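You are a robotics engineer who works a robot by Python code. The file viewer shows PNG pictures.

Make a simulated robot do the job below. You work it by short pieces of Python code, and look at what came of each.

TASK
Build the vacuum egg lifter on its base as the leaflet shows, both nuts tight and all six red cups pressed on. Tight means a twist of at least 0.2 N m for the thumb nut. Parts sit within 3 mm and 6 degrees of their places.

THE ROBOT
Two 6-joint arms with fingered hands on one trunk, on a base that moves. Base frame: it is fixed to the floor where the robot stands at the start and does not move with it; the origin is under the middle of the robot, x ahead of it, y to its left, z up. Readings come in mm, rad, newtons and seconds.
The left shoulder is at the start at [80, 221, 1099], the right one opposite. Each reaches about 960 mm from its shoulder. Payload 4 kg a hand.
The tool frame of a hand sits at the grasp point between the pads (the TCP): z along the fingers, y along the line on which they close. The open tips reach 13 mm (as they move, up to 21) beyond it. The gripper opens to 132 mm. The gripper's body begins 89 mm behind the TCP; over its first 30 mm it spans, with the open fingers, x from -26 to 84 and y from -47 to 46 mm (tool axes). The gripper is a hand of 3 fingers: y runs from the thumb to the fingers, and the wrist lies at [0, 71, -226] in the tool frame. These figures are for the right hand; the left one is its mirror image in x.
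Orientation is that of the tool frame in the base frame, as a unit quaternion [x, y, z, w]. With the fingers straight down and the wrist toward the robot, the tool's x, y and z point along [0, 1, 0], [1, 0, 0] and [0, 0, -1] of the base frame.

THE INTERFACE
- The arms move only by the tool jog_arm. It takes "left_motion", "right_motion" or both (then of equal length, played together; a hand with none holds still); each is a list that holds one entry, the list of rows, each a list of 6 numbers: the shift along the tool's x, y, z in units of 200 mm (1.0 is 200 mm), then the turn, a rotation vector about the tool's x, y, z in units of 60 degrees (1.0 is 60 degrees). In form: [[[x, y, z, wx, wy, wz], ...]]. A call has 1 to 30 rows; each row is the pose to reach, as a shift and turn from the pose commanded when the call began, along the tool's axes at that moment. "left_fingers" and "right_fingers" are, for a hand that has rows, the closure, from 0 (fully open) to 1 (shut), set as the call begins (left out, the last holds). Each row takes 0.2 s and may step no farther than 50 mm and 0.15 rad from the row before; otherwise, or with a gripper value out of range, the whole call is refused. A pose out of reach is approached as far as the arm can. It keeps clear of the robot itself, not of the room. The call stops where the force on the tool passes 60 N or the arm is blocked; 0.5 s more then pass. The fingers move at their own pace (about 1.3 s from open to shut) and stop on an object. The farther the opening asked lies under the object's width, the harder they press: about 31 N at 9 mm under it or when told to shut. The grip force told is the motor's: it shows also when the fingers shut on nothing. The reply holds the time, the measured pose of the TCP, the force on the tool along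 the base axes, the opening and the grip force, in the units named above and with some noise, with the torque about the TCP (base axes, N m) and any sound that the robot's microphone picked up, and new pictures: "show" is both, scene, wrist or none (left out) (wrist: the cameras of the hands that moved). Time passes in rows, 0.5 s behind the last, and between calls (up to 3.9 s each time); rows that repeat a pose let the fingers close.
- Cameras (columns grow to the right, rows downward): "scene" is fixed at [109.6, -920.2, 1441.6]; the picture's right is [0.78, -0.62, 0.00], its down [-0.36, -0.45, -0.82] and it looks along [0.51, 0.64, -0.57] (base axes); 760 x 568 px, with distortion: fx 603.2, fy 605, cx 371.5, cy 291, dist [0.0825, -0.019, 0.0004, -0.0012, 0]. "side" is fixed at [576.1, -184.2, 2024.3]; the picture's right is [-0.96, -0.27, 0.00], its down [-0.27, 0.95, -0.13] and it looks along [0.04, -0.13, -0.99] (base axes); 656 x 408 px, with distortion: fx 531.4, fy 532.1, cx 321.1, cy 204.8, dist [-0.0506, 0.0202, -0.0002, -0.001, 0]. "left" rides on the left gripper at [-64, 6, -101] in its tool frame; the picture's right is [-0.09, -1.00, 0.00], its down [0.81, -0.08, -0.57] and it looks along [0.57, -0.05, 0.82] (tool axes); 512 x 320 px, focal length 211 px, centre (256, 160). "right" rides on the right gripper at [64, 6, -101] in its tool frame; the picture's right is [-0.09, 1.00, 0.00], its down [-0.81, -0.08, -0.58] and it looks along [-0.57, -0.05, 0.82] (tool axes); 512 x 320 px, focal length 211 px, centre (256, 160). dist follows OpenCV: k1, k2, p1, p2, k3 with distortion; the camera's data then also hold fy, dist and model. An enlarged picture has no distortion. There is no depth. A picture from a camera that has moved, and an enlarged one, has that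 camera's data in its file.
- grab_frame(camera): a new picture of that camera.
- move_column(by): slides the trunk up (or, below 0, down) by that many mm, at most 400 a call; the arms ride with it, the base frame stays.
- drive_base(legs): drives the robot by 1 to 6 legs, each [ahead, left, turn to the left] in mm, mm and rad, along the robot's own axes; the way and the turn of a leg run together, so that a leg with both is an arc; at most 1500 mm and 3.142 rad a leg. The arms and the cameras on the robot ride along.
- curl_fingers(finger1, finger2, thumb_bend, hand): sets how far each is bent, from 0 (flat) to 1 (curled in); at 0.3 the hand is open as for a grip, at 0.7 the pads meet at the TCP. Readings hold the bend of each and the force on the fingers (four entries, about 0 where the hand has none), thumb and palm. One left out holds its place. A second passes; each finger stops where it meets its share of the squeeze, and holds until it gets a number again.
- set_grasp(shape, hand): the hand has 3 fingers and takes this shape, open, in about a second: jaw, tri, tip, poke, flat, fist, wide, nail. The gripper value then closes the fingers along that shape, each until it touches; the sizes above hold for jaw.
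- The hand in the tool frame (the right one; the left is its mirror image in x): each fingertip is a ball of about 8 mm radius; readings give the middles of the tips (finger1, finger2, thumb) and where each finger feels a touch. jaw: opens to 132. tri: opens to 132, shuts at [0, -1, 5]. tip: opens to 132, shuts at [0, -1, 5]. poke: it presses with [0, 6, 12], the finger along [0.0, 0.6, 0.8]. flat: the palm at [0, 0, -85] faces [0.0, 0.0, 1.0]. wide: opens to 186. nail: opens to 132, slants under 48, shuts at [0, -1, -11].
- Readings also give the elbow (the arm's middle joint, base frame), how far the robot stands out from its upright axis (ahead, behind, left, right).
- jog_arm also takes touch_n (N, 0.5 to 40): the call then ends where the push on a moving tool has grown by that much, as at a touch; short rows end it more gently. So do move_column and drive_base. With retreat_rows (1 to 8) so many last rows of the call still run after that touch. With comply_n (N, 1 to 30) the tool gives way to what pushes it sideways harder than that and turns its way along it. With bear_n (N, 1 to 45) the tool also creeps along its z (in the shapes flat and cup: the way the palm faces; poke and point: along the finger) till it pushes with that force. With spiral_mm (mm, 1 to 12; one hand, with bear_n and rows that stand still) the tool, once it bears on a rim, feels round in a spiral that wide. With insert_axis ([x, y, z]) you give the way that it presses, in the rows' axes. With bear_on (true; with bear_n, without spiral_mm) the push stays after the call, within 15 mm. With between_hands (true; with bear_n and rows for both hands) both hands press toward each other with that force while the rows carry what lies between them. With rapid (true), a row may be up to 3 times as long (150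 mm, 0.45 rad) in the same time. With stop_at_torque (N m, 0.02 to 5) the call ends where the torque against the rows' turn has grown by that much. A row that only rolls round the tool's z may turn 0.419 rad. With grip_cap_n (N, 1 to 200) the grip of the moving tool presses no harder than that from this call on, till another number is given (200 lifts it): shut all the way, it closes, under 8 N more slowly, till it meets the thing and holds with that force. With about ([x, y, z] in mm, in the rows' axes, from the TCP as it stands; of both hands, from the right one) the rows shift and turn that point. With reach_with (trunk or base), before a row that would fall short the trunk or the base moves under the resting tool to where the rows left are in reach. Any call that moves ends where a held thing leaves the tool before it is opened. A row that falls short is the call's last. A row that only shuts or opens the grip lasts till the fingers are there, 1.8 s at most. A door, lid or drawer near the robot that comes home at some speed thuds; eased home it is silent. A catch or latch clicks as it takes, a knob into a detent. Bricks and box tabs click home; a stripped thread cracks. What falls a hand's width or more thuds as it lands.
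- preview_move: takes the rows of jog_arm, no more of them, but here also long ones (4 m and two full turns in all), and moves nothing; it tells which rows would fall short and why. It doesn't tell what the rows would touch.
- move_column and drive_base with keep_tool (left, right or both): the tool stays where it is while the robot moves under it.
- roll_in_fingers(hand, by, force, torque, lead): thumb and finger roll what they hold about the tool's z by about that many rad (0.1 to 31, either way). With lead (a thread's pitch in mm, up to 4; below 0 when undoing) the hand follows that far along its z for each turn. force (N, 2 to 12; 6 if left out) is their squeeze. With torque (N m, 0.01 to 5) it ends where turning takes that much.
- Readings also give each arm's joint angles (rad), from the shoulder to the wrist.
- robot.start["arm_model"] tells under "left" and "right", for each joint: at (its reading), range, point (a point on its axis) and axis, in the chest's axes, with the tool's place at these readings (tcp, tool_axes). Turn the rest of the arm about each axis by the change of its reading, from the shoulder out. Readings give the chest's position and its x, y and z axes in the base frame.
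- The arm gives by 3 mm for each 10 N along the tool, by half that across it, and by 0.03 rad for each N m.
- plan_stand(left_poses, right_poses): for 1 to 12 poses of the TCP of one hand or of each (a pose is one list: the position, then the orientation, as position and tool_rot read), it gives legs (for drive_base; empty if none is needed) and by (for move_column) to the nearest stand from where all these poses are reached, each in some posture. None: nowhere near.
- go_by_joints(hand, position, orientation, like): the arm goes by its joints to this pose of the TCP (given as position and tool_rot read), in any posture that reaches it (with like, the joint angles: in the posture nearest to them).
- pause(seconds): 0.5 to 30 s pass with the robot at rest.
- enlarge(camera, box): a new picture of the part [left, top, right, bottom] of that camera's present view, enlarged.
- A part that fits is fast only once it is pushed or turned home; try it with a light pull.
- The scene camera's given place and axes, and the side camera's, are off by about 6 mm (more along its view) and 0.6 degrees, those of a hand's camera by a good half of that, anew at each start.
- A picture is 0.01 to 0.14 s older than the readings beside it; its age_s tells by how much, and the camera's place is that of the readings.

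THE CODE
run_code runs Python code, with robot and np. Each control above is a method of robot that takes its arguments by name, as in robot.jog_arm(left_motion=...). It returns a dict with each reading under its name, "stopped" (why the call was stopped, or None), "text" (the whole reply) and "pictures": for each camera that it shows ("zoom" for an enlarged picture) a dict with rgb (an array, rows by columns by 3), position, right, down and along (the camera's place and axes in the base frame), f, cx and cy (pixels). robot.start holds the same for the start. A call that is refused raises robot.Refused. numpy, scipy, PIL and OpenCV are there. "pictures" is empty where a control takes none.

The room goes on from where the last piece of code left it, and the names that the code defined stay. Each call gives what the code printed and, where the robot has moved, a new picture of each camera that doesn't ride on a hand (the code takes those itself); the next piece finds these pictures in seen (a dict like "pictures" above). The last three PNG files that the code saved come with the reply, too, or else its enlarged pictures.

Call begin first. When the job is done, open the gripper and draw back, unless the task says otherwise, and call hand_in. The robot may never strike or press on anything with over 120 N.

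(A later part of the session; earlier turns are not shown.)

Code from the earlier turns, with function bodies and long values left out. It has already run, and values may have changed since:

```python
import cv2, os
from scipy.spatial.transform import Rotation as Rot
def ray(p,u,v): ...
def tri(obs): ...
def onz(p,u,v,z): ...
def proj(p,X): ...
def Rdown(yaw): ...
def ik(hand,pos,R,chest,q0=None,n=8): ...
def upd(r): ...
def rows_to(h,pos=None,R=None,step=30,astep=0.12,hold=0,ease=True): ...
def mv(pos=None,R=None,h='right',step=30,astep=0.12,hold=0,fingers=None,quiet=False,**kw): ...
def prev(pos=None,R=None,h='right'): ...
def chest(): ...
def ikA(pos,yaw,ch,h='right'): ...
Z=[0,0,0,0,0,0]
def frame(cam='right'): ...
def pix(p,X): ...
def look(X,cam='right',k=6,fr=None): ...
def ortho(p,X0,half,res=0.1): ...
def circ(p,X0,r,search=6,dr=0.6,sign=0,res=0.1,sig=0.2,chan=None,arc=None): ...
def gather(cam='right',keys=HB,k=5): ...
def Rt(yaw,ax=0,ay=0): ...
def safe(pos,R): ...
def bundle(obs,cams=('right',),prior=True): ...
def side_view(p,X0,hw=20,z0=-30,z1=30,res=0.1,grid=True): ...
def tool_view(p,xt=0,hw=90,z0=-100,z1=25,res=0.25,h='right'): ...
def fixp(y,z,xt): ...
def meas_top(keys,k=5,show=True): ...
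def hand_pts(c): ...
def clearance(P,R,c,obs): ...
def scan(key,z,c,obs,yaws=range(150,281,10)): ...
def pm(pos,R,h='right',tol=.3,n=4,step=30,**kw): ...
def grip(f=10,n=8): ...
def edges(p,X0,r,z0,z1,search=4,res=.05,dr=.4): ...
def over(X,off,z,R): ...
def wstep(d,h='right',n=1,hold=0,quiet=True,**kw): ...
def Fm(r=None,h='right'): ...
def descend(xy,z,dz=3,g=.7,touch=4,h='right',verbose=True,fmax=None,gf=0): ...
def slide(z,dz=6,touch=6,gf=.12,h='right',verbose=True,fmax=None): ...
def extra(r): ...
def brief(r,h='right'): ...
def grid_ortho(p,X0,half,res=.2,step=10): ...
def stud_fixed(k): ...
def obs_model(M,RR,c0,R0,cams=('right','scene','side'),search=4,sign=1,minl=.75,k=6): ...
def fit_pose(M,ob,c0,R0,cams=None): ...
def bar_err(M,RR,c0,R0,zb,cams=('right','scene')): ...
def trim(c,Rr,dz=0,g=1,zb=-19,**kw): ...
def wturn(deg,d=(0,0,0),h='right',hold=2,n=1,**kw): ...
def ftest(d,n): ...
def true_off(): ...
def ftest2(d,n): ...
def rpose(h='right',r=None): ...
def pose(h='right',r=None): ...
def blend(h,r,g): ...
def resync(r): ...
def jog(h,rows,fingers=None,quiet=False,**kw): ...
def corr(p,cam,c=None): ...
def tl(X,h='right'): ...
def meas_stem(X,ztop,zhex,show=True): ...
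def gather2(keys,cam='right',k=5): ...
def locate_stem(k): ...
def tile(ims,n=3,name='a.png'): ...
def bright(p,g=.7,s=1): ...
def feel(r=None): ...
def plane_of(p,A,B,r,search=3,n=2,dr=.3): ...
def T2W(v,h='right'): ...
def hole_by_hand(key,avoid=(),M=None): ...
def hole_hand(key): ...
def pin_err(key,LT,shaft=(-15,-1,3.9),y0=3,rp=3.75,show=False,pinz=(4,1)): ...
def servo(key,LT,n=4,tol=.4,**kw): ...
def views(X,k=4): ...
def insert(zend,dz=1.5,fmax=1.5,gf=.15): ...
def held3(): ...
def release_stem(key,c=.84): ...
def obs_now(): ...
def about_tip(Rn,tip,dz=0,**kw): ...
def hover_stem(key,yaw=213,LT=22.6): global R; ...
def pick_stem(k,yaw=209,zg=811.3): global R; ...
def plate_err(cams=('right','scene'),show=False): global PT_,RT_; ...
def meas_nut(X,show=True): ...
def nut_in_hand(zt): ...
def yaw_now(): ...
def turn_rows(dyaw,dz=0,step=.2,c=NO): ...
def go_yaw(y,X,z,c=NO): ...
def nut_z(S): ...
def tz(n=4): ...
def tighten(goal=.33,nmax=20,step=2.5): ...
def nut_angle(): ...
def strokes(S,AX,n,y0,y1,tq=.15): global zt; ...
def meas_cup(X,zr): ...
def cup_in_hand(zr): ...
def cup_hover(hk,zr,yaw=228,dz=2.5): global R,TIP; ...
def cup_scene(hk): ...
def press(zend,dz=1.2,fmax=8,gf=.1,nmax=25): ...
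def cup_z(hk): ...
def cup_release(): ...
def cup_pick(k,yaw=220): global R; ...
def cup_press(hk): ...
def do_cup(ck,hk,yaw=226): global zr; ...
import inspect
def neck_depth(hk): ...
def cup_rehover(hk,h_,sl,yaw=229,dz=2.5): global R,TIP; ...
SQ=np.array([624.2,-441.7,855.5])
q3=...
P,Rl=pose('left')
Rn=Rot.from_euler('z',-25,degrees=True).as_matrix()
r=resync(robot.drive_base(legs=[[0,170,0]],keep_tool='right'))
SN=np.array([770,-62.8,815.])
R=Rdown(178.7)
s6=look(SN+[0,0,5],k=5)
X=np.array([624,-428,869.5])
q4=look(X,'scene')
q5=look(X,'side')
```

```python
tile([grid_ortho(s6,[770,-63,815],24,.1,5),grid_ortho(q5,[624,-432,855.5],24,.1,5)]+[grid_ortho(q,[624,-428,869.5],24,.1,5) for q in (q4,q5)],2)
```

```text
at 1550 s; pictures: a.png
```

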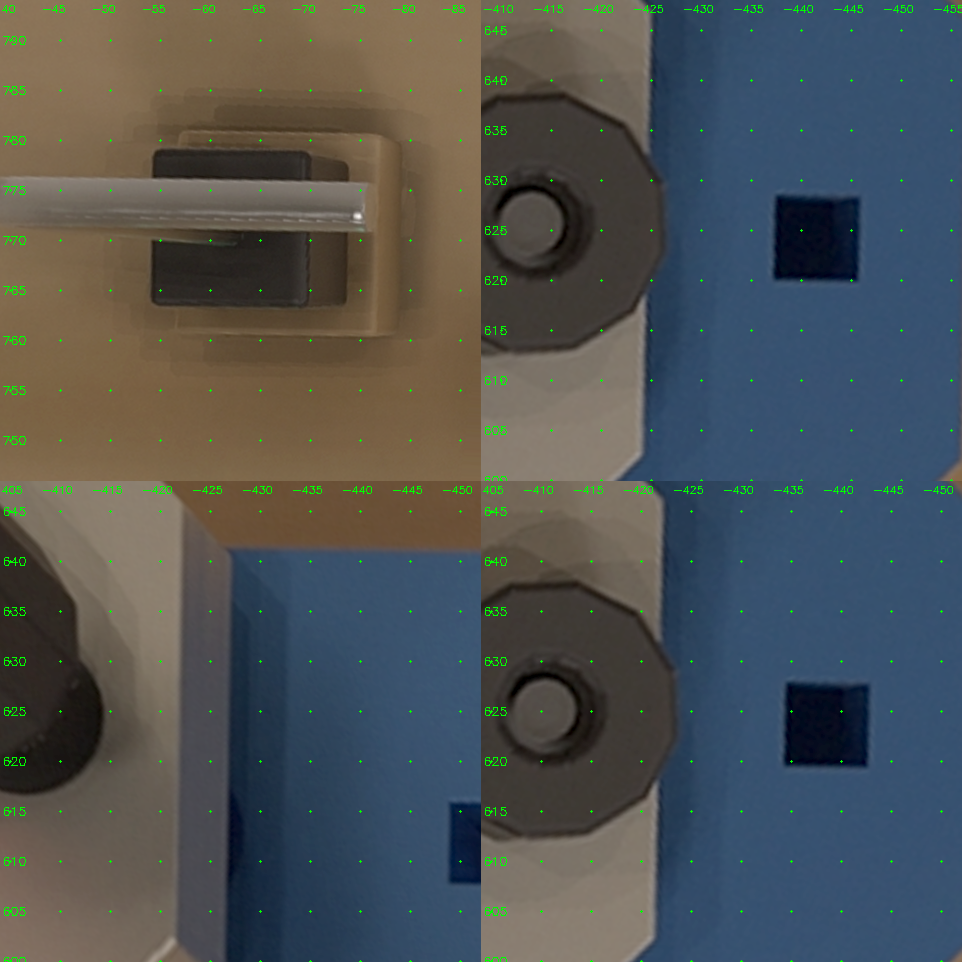

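```python
SN=np.array([771.0,-62.2,815.])
r=mv(over(SN,(0,0),865,R),R,step=12,hold=1,fingers=.74,touch_n=3,quiet=True);print(r['stopped'])
r=mv(over(SN,(0,0),835,R),R,step=8,hold=2,touch_n=3,quiet=True);print(r['stopped'],r['right_position'],pose()[0])
s7=look(SN,k=4);s8=look(SN+[0,0,10],'scene',k=8)
tile([bright(s7),grid_ortho(s7,[770,-63,815],20,.1,5),side_view(s8,SN,30,-25,35)],3)
```

```text
None
None [770.4, -62.4, 834.3] [770.88 -62.24 834.86]
at 1554 s; pictures: scene, side, a.png
```

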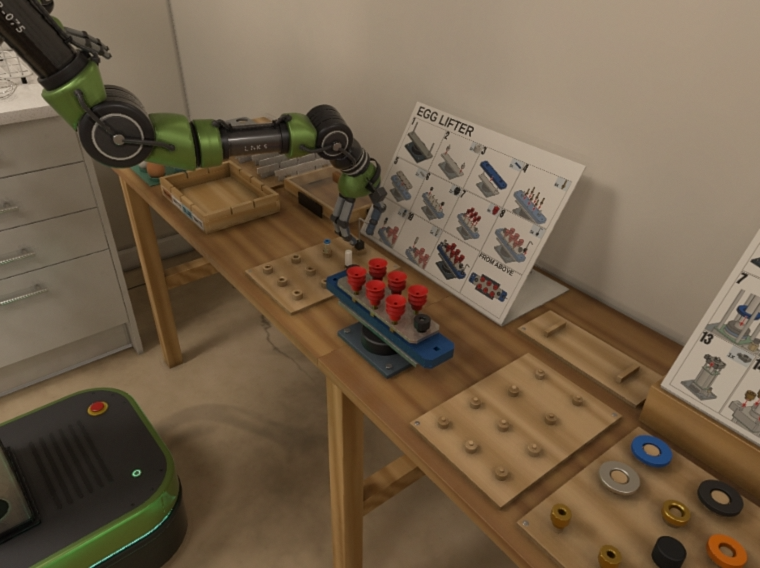

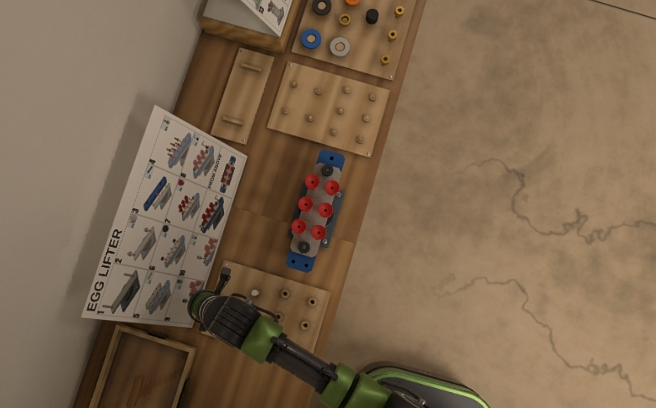

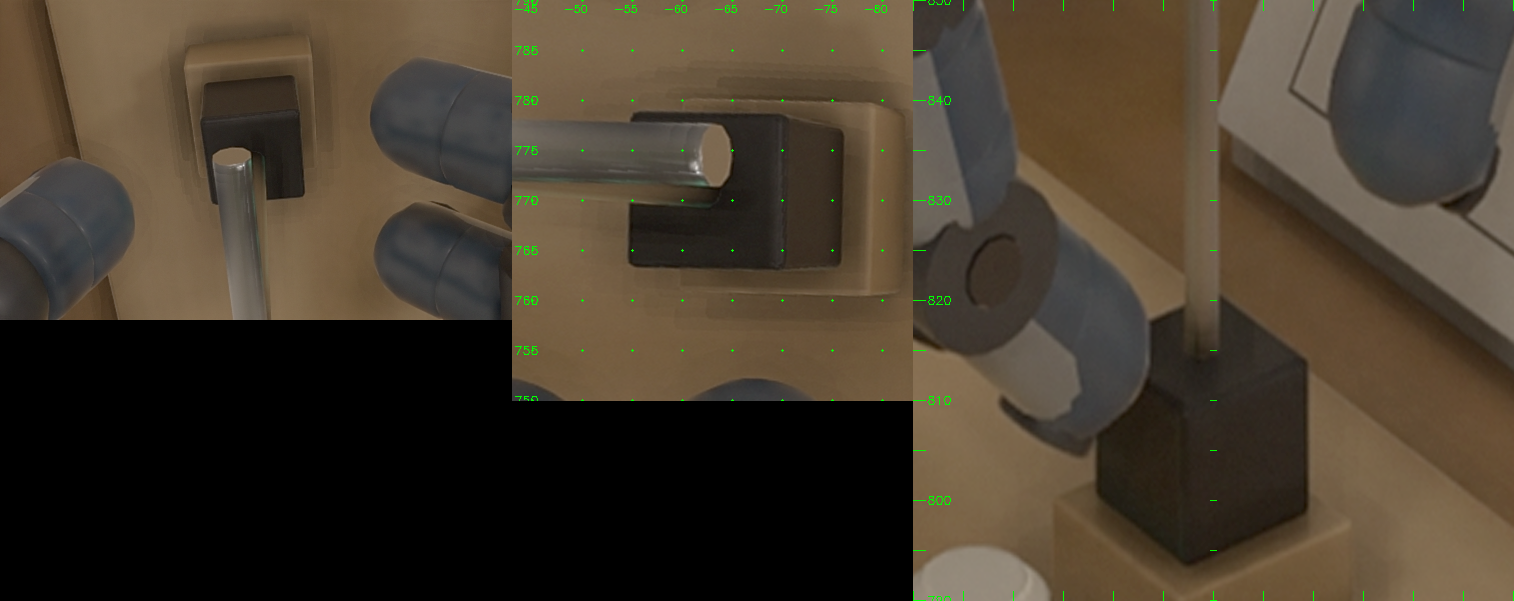

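```python
SN=np.array([771.0,-62.4,815.])
r=mv(over(SN,(0,.2),814.7,R),R,step=6,hold=1,touch_n=3,fingers=.78,quiet=True);print(r['stopped'],pose()[0])
jog('right',[Z]*10,fingers=1,grip_cap_n=5,quiet=True);feel();jog('right',[Z]*4,quiet=True);feel();print(Fm())
s7=look(SN,k=4);s8=look(SN+[0,0,10],'scene',k=8)
tile([bright(s7),grid_ortho(s7,[770,-63,815],20,.1,5),side_view(s8,SN,30,-25,35)],3)
```

```text
None [771.28 -62.36 814.44]
tips [[11.6, 12.5, 6.2], [-12.2, 12.9, 4.0], [-0.5, -15.4, 4.4]] f [3.2, 3.0, 0.0, 0.0, 4.5, 0.0] touch [[8.3, 8.1, 6.2], [-7.5, 8.2, 5.8], [0.3, -8.4, 4.4]] w 10.9 F [-1.24  0.01 -0.03]
tips [[11.6, 12.5, 6.2], [-12.2, 12.9, 4.0], [-0.5, -15.4, 4.4]] f [3.2, 2.9, 0.1, 0.1, 4.5, 0.0] touch [[8.3, 8.0, 6.4], [-7.9, 8.0, 6.3], [0.5, -7.7, 4.2]] w 10.9 F [-1.74 -0.06  0.04]
[-1.74 -0.06  0.04]
at 1559 s; pictures: scene, side, a.png
```

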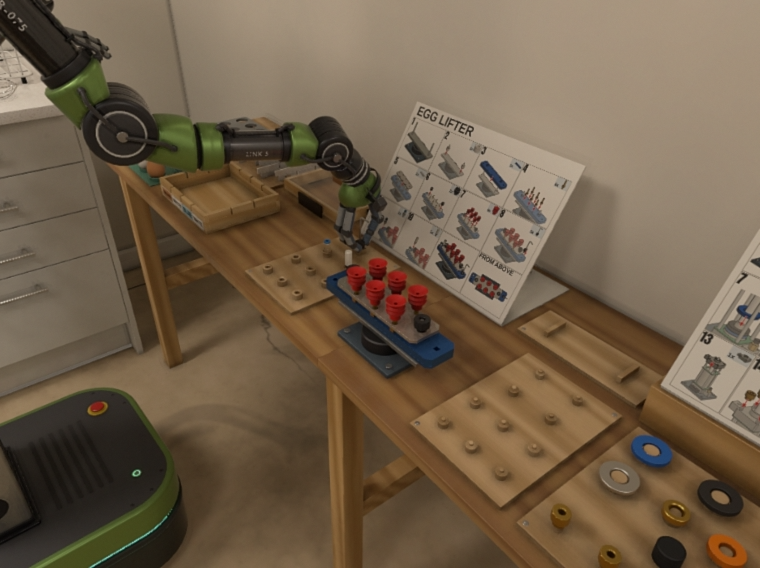

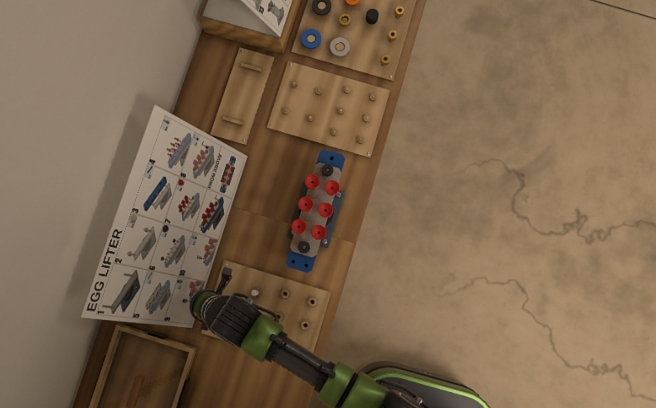

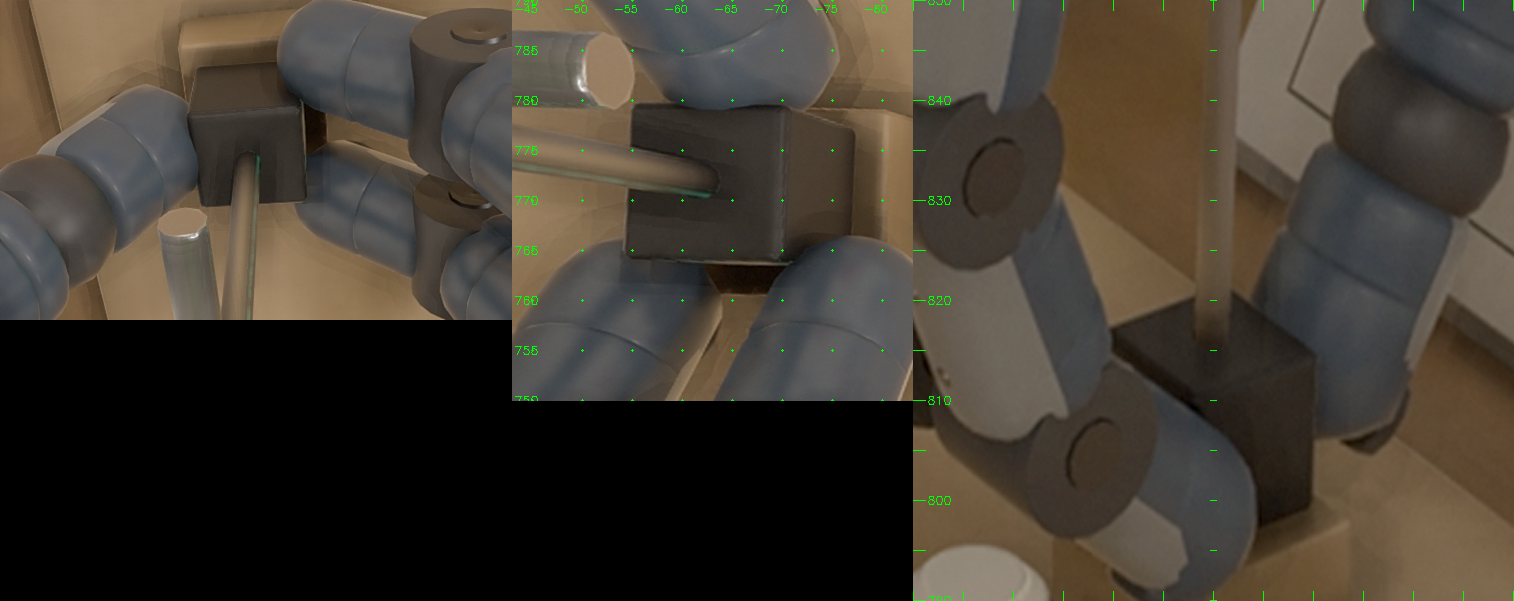

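```python
wstep([-.8,0,0],hold=4);print(Fm())
for i in range(5):
    r=wstep([0,0,1.5],hold=3);print(round(pose()[0][2],1),Fm(),r['right_finger forces'])
    if abs(Fm()[2])>3: break
feel()
s7=look(T2W([0,0,0]),k=4);s8=look(SN+[0,0,10],'scene',k=8)
tile([bright(s7),side_view(s8,SN,30,-25,35)],3)
```

```text
[-0.69  0.37  0.  ]
816.0 [-0.19 -0.1  -0.34] [2.7, 2.6, 0.0, 0.1, 5.1, 0.0]
817.7 [-1.   -0.34 -0.27] [2.9, 2.7, 0.0, 0.1, 4.9, 0.0]
819.1 [-0.57  0.27 -0.31] [3.0, 2.6, 0.1, 0.0, 4.8, 0.0]
820.8 [-0.14  0.14 -0.33] [2.9, 2.3, 0.0, 0.1, 5.0, 0.1]
822.3 [-0.11 -0.31 -0.34] [2.9, 2.3, 0.1, 0.1, 4.9, 0.1]
tips [[11.6, 12.5, 6.2], [-12.3, 12.6, 6.1], [-0.5, -15.4, 4.4]] f [2.9, 2.3, 0.1, 0.1, 4.9, 0.1] touch [[7.7, 7.8, 6.3], [-8.2, 8.2, 6.1], [0.4, -7.2, 4.4]] w 10.9 F [-0.11 -0.31 -0.34]
at 1565 s; pictures: scene, side, a.png
```

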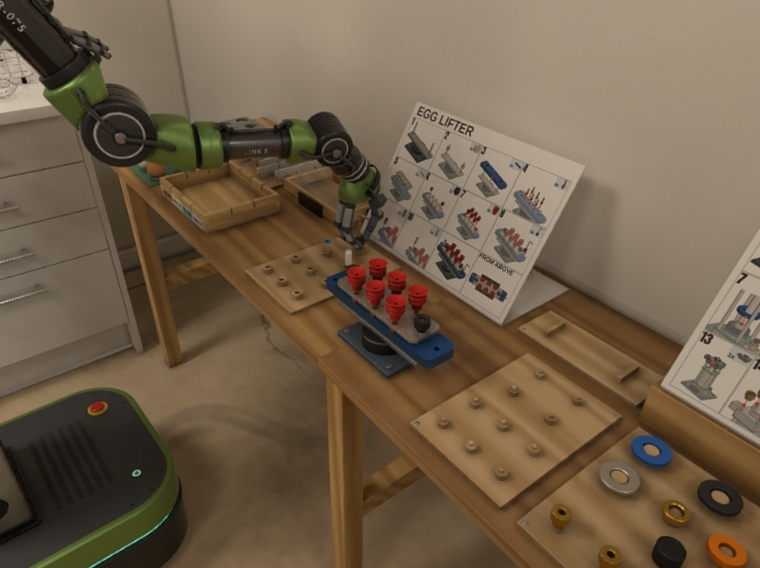

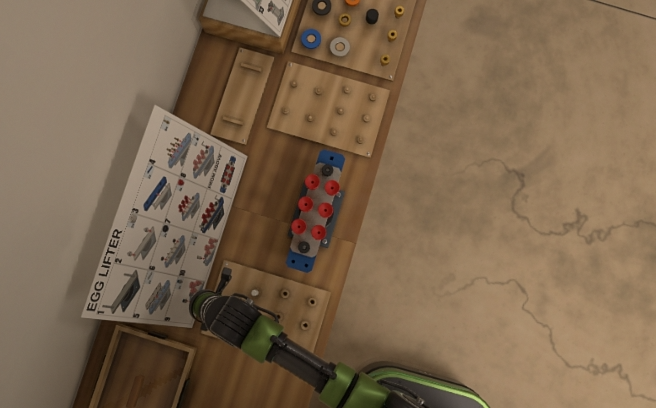

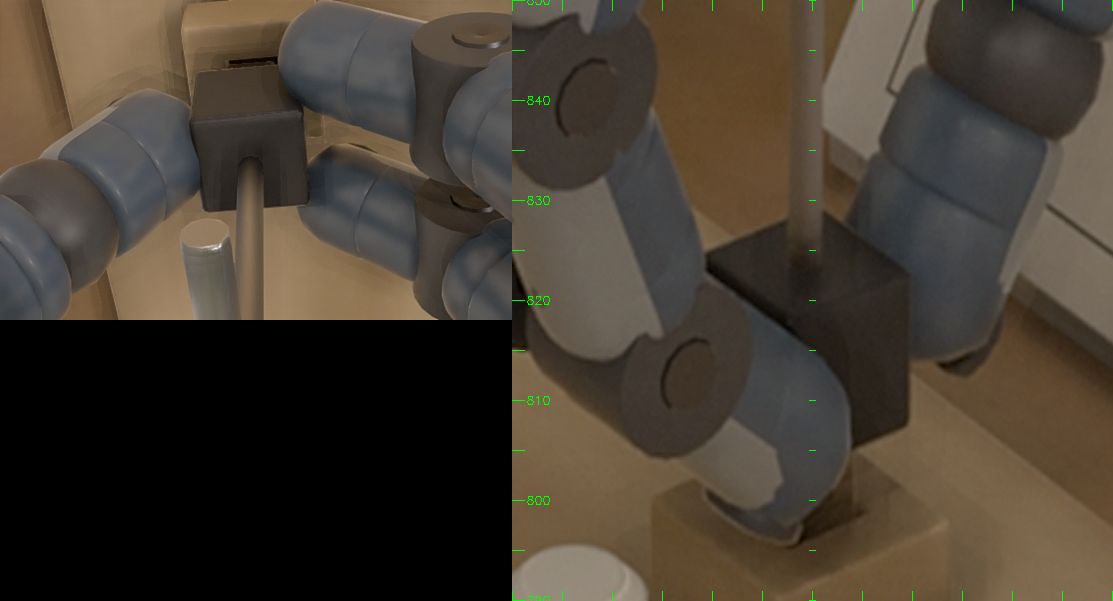

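```python
wstep([0,0,6],n=4,hold=1);r=wstep([0,0,20],n=5,hold=3);feel()
P,_=pose();print(P)
s7=look(T2W([0,0,-15]),k=2.5);s8=look(P,'scene',k=7)
tile([bright(s7),side_view(s8,P,30,-35,55,res=.14)],3)
```

```text
tips [[11.6, 12.5, 6.2], [-12.3, 12.6, 6.1], [-0.5, -15.4, 4.4]] f [3.0, 2.3, 0.1, 0.0, 5.0, 0.1] touch [[7.8, 7.7, 5.4], [-8.4, 7.3, 6.4], [0.1, -8.4, 3.6]] w 10.9 F [-0.06 -0.31  0.19]
[771.07 -62.18 848.13]
at 1568 s; pictures: scene, side, a.png
```

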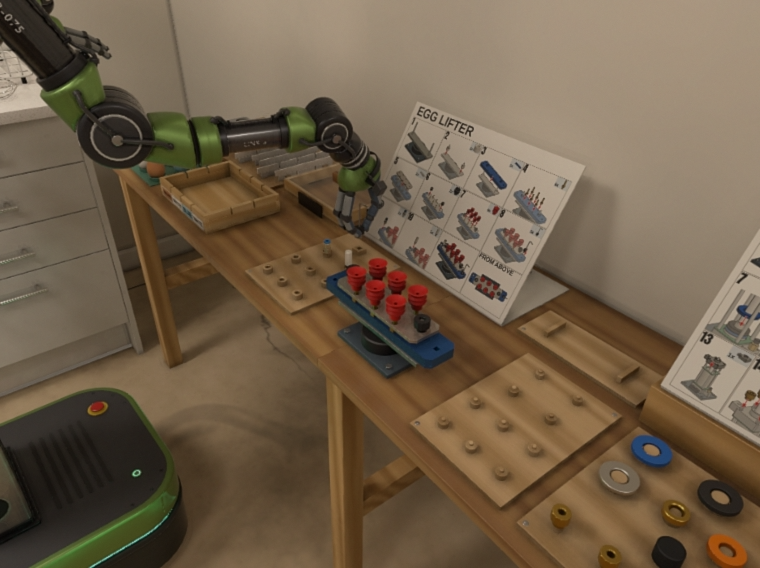

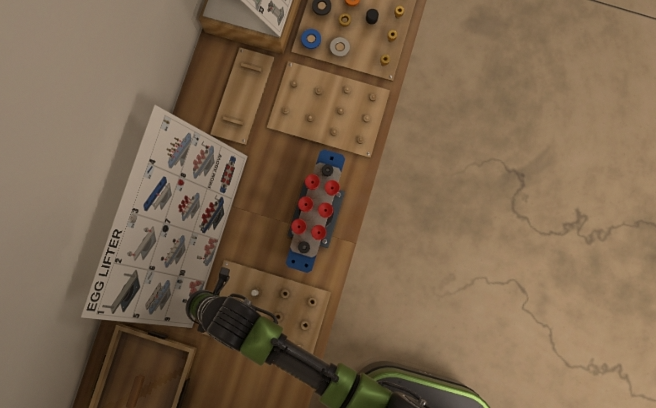

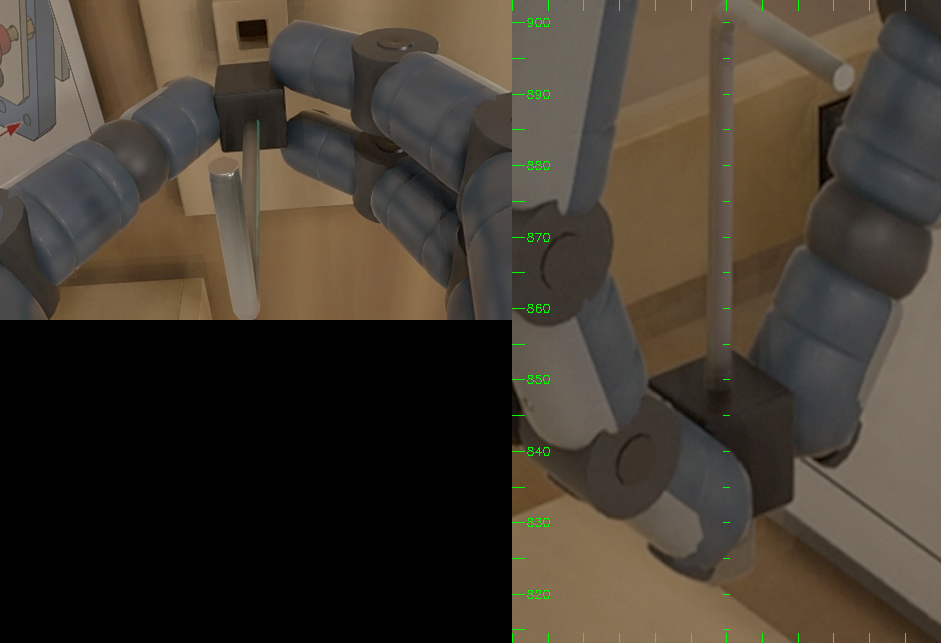

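```python
mv([765,-66,880],R,step=10,quiet=True)
assert safe([720,-110,975],R);mv([720,-110,975],R,step=20,quiet=True)
R=Rdown(179);assert safe([640,-400,975],R);mv([640,-400,975],R,step=25,quiet=True);feel()
r=resync(robot.drive_base(legs=[[0,-190,0]],keep_tool='right'));print(r['stopped'],chest(),r['robot x, y, heading'])
mv([625,-445,975],R,step=20,quiet=True);r=mv([625,-445,915],R,step=12,hold=4,touch_n=3,quiet=True);print(r['stopped']);feel()
P,_=pose();print(P)
s7=look(T2W([0,0,-10]),k=2.2);s8=look(P-[0,0,5],'scene',k=4.5)
tile([bright(s7),side_view(s8,P,30,-65,60,res=.16)],3)
```

```text
tips [[11.6, 12.5, 6.2], [-12.3, 12.6, 6.1], [-0.5, -15.4, 4.4]] f [2.9, 2.2, 0.1, 0.0, 4.8, 0.0] touch [[8.6, 8.3, 6.1], [-8.2, 8.7, 6.2], [-0.8, -8.7, 4.0]] w 10.9 F [-0.5  0.9  0.8]
None [ 127.9   99.7 1449.8] [125.6, 98.8, 0.001]
None
tips [[11.6, 12.5, 6.2], [-12.3, 12.6, 6.1], [-0.5, -15.4, 4.4]] f [2.9, 2.3, 0.0, 0.1, 4.8, 0.0] touch [[8.8, 8.4, 5.6], [-7.8, 8.6, 6.3], [0.3, -8.1, 4.1]] w 10.9 F [ 0.02 -0.07  0.09]
[ 625.37 -445.2   914.77]
at 1583 s; pictures: scene, side, a.png
```

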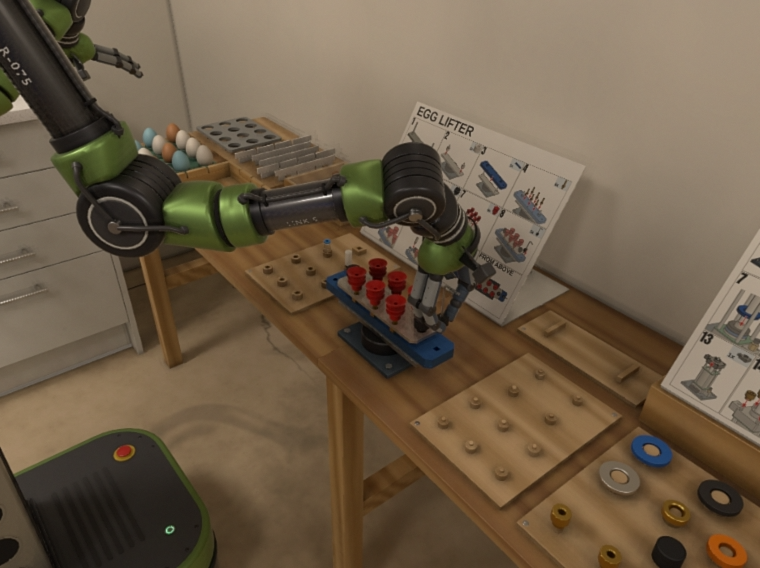

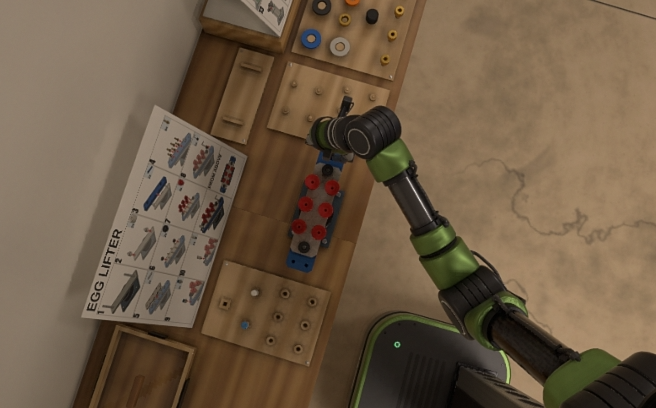

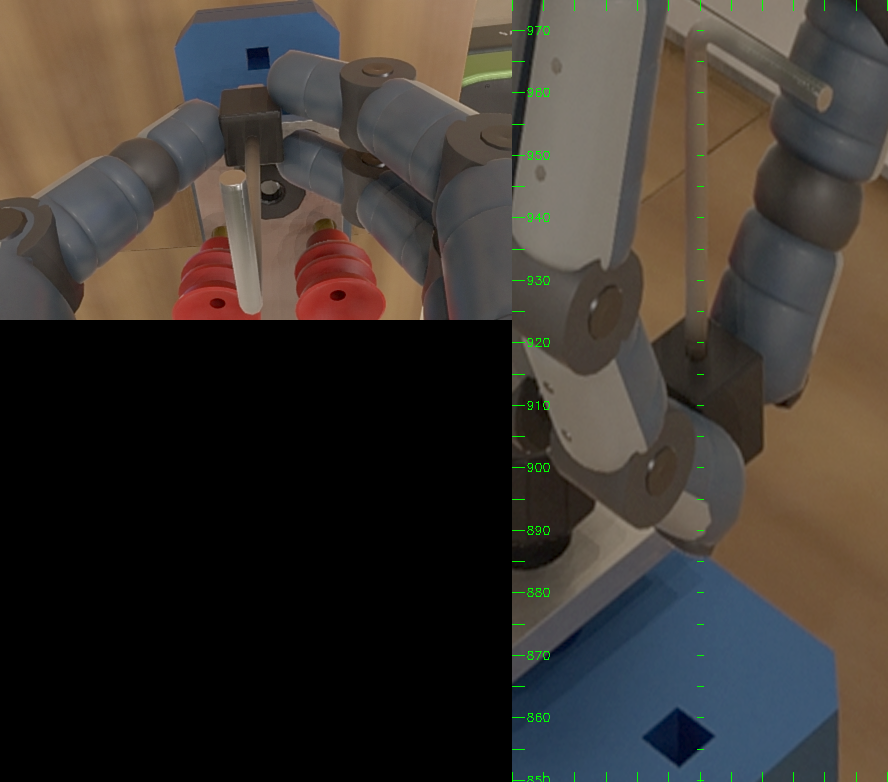

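```python
def sens_views():
    a=look(T2W([0,0,0]),k=6);e=look(T2W([0,0,-50]),k=6);h=look(SQ,k=6)
    P,_=pose()
    return a,e,h
a,e,h=sens_views()
P,Rr=pose()
tile([grid_ortho(a,T2W([0,0,-.6]),14,.06,2),grid_ortho(e,T2W([8,0,-50.5]),22,.095,5),grid_ortho(h,SQ,14,.06,2)],3)
sc=look(P+[0,0,25],'scene',k=6);ps=plane_of(sc,P+[0,0,8],P+[0,0,46],1.9,search=4);print(ps['off'],ps['sl'],ps['r'],ps['n'])
print(P,T2W([0,0,-.6]),T2W([0,0,-50.5]),Rr.round(4))
```

```text
0.6200000000000068 0.00400000000000017 1.8800000000000001 [-0.68  0.73 -0.  ]
[ 625.37 -445.2   914.77] [ 625.37 -445.2   915.37] [ 625.39 -445.13  965.27] [[-0.02 -1.   -0.  ]
 [-1.    0.02 -0.  ]
 [ 0.    0.   -1.  ]]
at 1583 s; pictures: a.png
```

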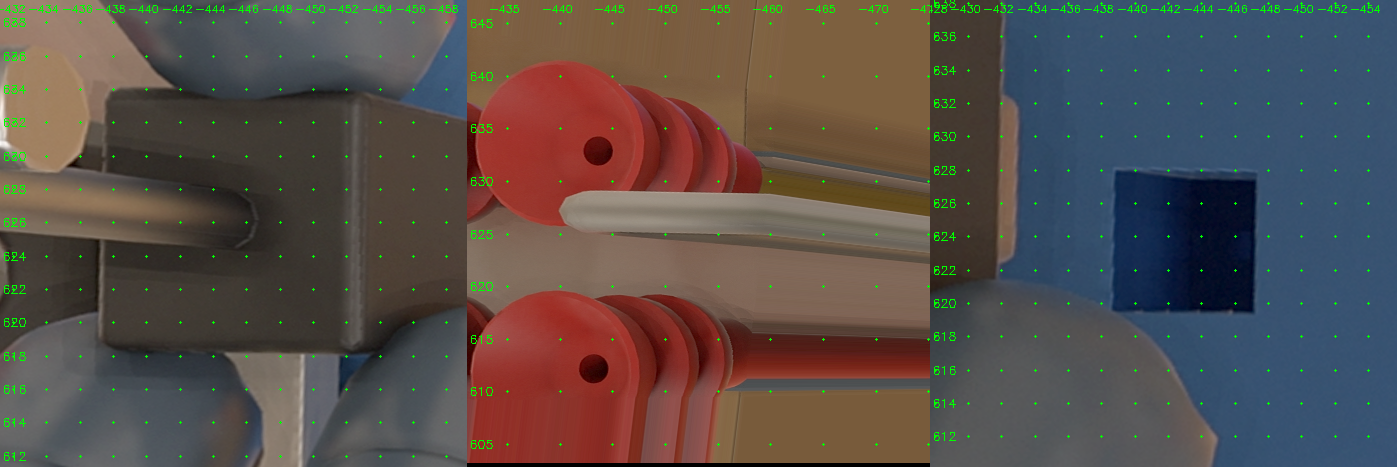

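```python
P,Rr=pose()
axw=np.array([.019,.021,1.]);axw/=np.linalg.norm(axw)
TIPS=tl([625.5,-445.3,889.8]);AXS=Rr.T@axw;print(TIPS,AXS)
R=Rot.from_euler('z',.4,degrees=True).as_matrix()@Rot.from_rotvec(np.cross(axw,[0,0,1])).as_matrix()@Rr
tgt=np.array([623.8,-443.0])
mv(np.r_[tgt,885]-R@TIPS,R,step=8,quiet=True);r=mv(np.r_[tgt,860]-R@TIPS,R,step=6,hold=3,touch_n=2.5,quiet=True);print(r['stopped'],Fm());feel()
def sens_check():
    T=T2W(TIPS);ax=pose()[1]@AXS
    sc=look(T+[0,0,35],'scene',k=5);ps=plane_of(sc,T+ax*33,T+ax*71,1.9,search=4)
    B=ps['A']+(ps['B']-ps['A'])*(T[2]-ps['A'][2])/(ps['B'][2]-ps['A'][2])
    d=ps['n']@(np.r_[SQ[:2],T[2]]-B);print('tip',T,'scene: hole-tip lateral %.2f'%d,ps['n'],'slope',round(ps['sl'],3),'r',round(ps['r'],2))
    a=look(T2W([0,0,8]),k=5)
    return d,ps['n'],[bright(a),grid_ortho(a,[624,-447,855.5],16,.07,2),side_view(sc,SQ,22,-15,45,res=.11)]
d,n_,v=sens_check();tile(v,3)
```

```text
[ 0.06 -0.15 24.97] [-0.02 -0.02 -1.  ]
None [ 0.24 -0.14 -0.53]
tips [[11.6, 12.5, 6.2], [-12.3, 12.6, 6.1], [-0.5, -15.4, 4.4]] f [2.9, 2.3, 0.0, 0.0, 4.8, 0.0] touch [[8.3, 7.3, 6.3], [-8.2, 8.4, 6.4], [0.3, -8.2, 3.8]] w 10.9 F [ 0.24 -0.14 -0.53]
tip [ 623.77 -442.95  860.01] scene: hole-tip lateral -0.38 [-0.68  0.73 -0.  ] slope 0.004 r 1.9
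at 1586 s; pictures: scene, side, a.png
```

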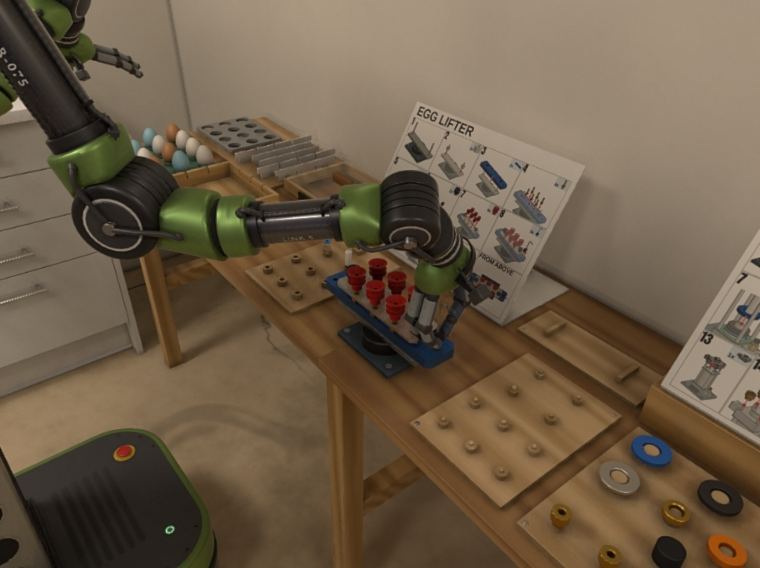

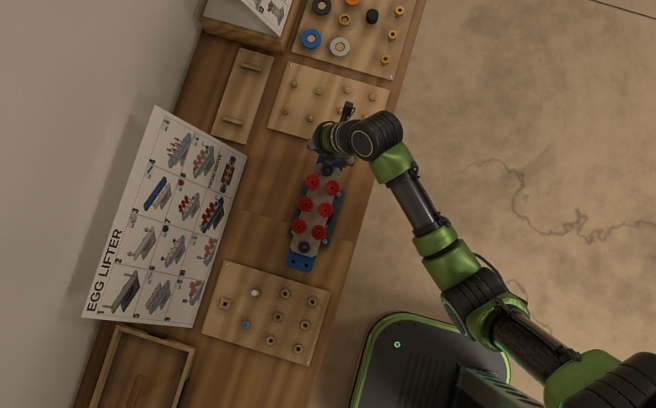

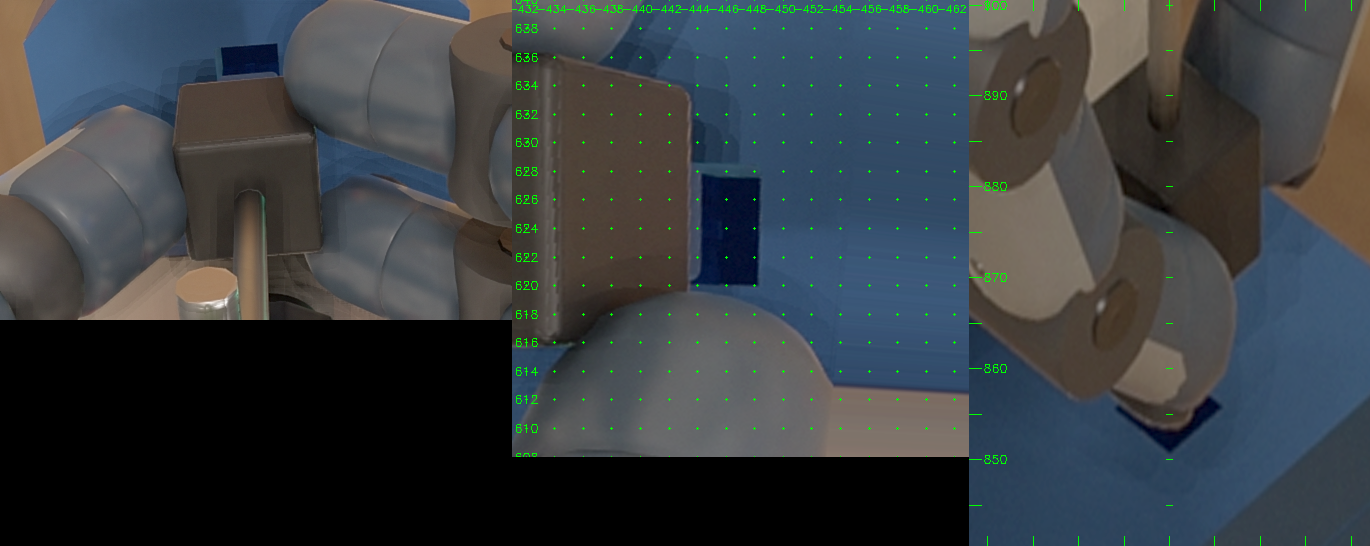

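```python
wstep([0,-.6,-2],hold=1);r=wstep([0,0,-3],n=2,hold=3,touch_n=2);print(r['stopped'],Fm())
d,n_,v=sens_check();tile(v,3)
```

```text
None [ 0.19  0.03 -0.29]
tip [ 623.74 -443.37  855.05] scene: hole-tip lateral -0.33 [-0.68  0.74  0.01] slope -0.008 r 1.74
at 1588 s; pictures: scene, side, a.png
```

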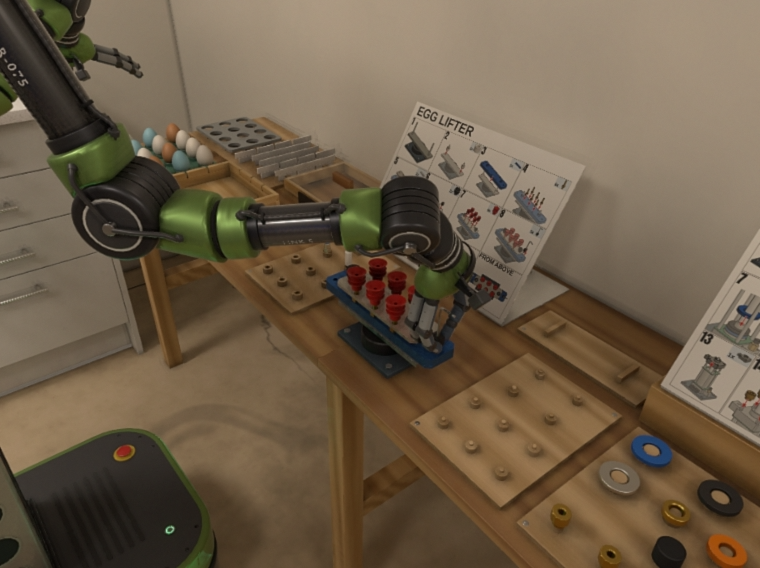

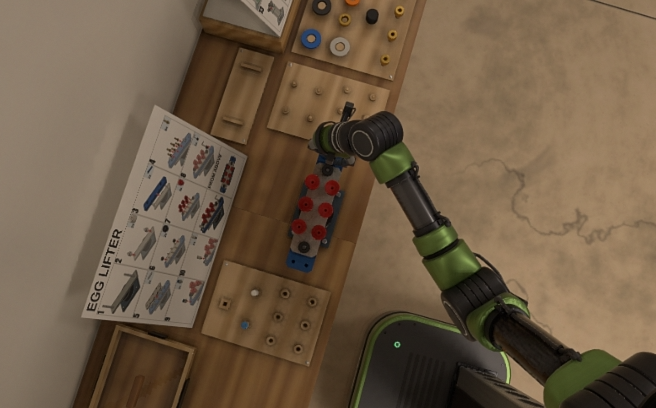

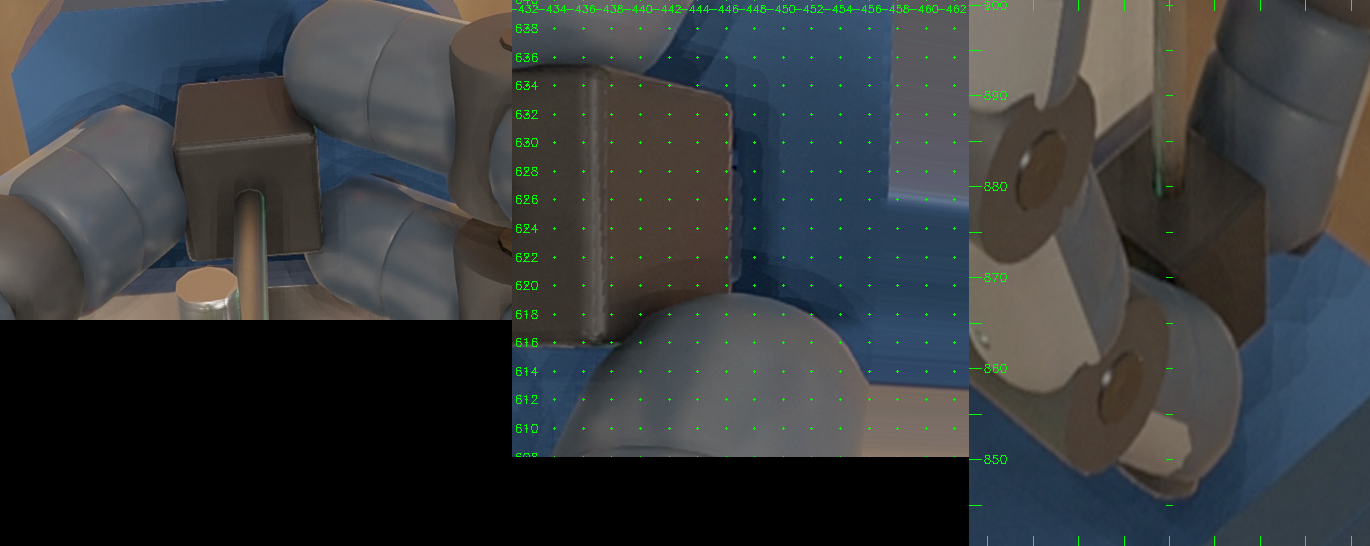

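```python
ok=insert(874,dz=1.0,fmax=1.2);print(ok)
d,n_,v=sens_check();tile(v,3)
```

```text
z 878.9 [-0.25 -0.28 -0.46] 10.9 [2.8, 2.3, 0.1, 0.0, 4.7, 0.1]
  z 877.9 [-0.28 -0.06 -0.11] 8.2 [0.2, 1.9, 0.0, 0.1, 2.0, 0.1]
  z 876.9 [0.76 0.5  0.78] 7.6 [0.0, 2.0, 0.0, 0.0, 2.6, 0.1]
  z 876.0 [ 0.15 -0.9   1.48] 7.4 [0.1, 2.2, 0.0, 0.0, 2.6, 0.0]
False
tip [ 623.65 -443.56  851.08] scene: hole-tip lateral 3.07 [-0.73  0.68 -0.09] slope 0.092 r 1.58
at 1592 s; pictures: scene, side, a.png
```

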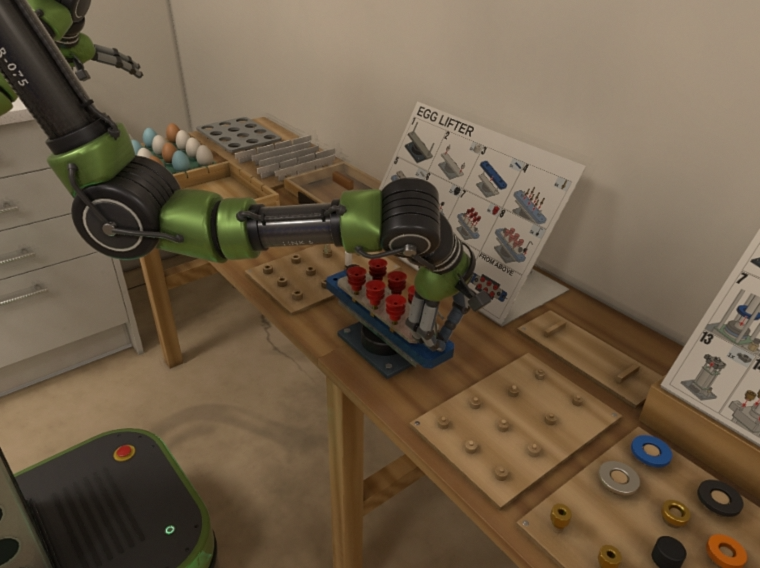

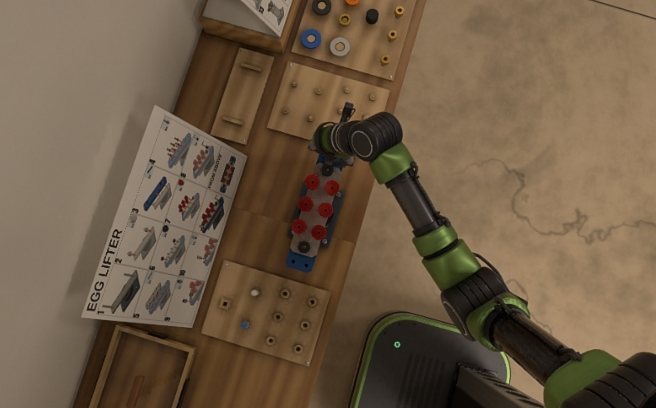

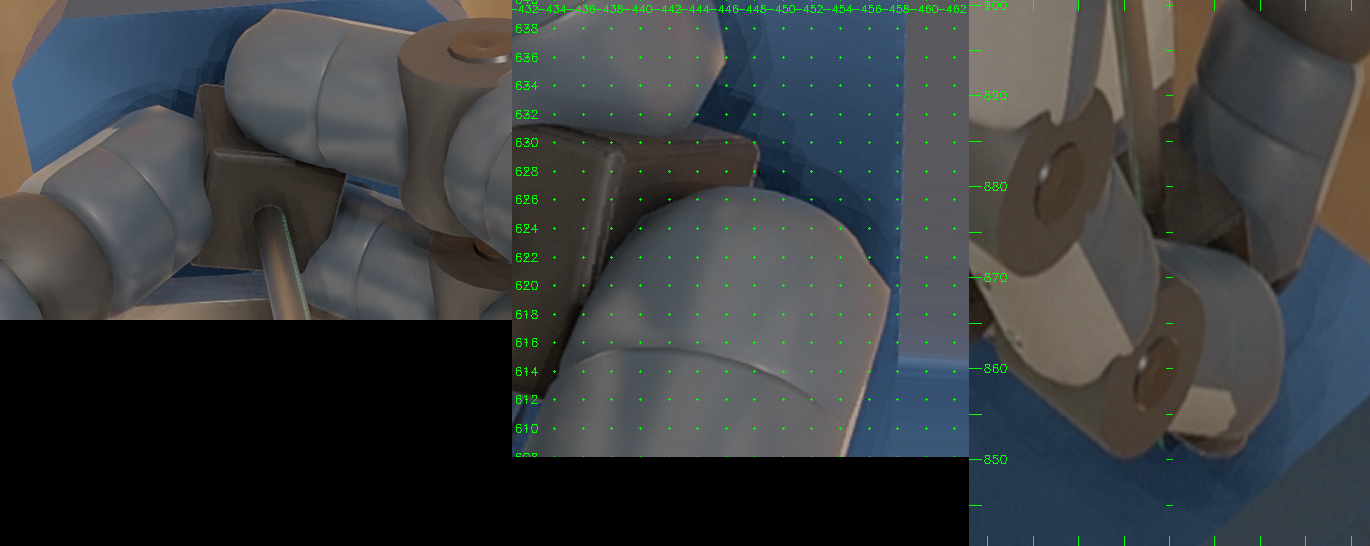

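```python
feel();P,Rr=pose();print(P)
a1=look(T2W([0,0,0]),k=3.2);a2=look(T2W([0,0,-25]),k=1.7);sc=look(SQ+[0,0,35],'scene',k=5);sd=look(SQ+[0,0,20],'side',k=6)
tile([bright(a1),bright(a2),bright(sc),bright(sd)],2)
```

```text
tips [[12.0, 6.3, 2.6], [-12.5, 10.1, 4.7], [0.4, -11.5, 3.2]] f [0.1, 2.2, 0.0, 0.0, 2.6, 0.0] touch [None, [-10.8, 6.6, 4.0], [-0.9, -7.0, 2.3]] w 7.4 F [ 0.15 -0.9   1.48]
[ 623.06 -444.01  876.04]
at 1592 s; pictures: a.png
```

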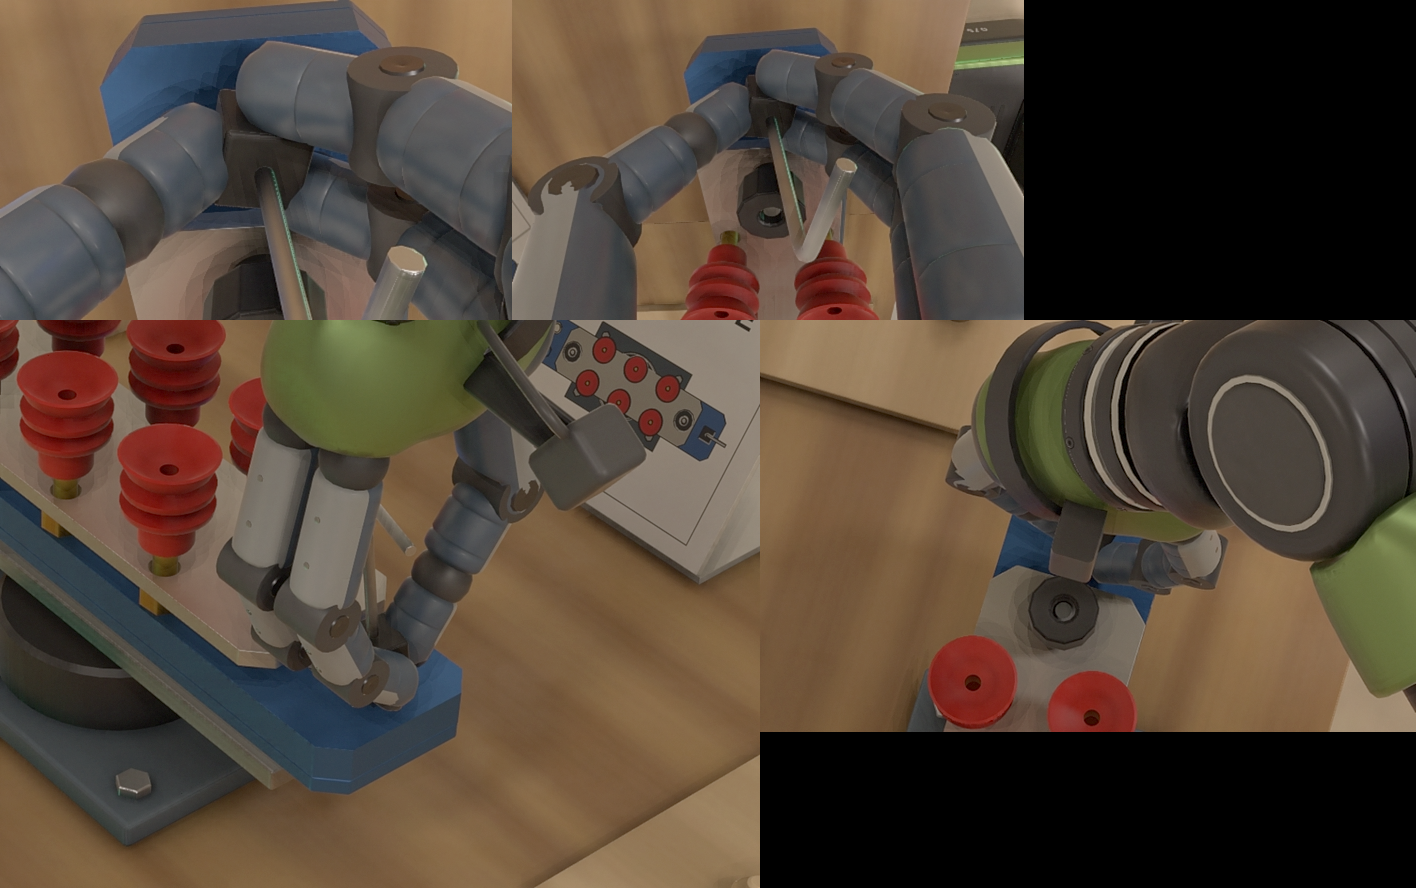

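```python
b1=look(T2W([-2,0,3]),k=6);b2=look(T2W([5,8,-50]),k=3.5);b3=look(SQ+[0,0,30],'scene',k=9)
im=tile([cv2.resize(bright(b1),None,fx=1.7,fy=1.7,interpolation=cv2.INTER_CUBIC),cv2.resize(bright(b2),None,fx=1.7,fy=1.7,interpolation=cv2.INTER_CUBIC),bright(b3)],2)
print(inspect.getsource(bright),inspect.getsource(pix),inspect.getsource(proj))
```

```text
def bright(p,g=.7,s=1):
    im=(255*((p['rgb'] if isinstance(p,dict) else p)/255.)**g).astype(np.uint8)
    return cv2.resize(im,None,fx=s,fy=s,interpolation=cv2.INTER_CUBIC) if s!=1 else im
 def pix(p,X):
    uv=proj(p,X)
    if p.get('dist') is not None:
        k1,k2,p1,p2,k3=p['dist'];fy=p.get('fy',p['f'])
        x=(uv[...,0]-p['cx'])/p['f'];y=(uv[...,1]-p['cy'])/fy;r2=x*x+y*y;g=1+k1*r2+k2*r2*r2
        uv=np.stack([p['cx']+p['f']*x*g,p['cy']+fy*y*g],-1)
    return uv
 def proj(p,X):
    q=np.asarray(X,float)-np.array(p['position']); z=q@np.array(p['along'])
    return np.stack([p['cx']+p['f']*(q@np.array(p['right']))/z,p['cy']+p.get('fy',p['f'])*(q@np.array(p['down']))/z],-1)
at 1592 s; pictures: a.png
```

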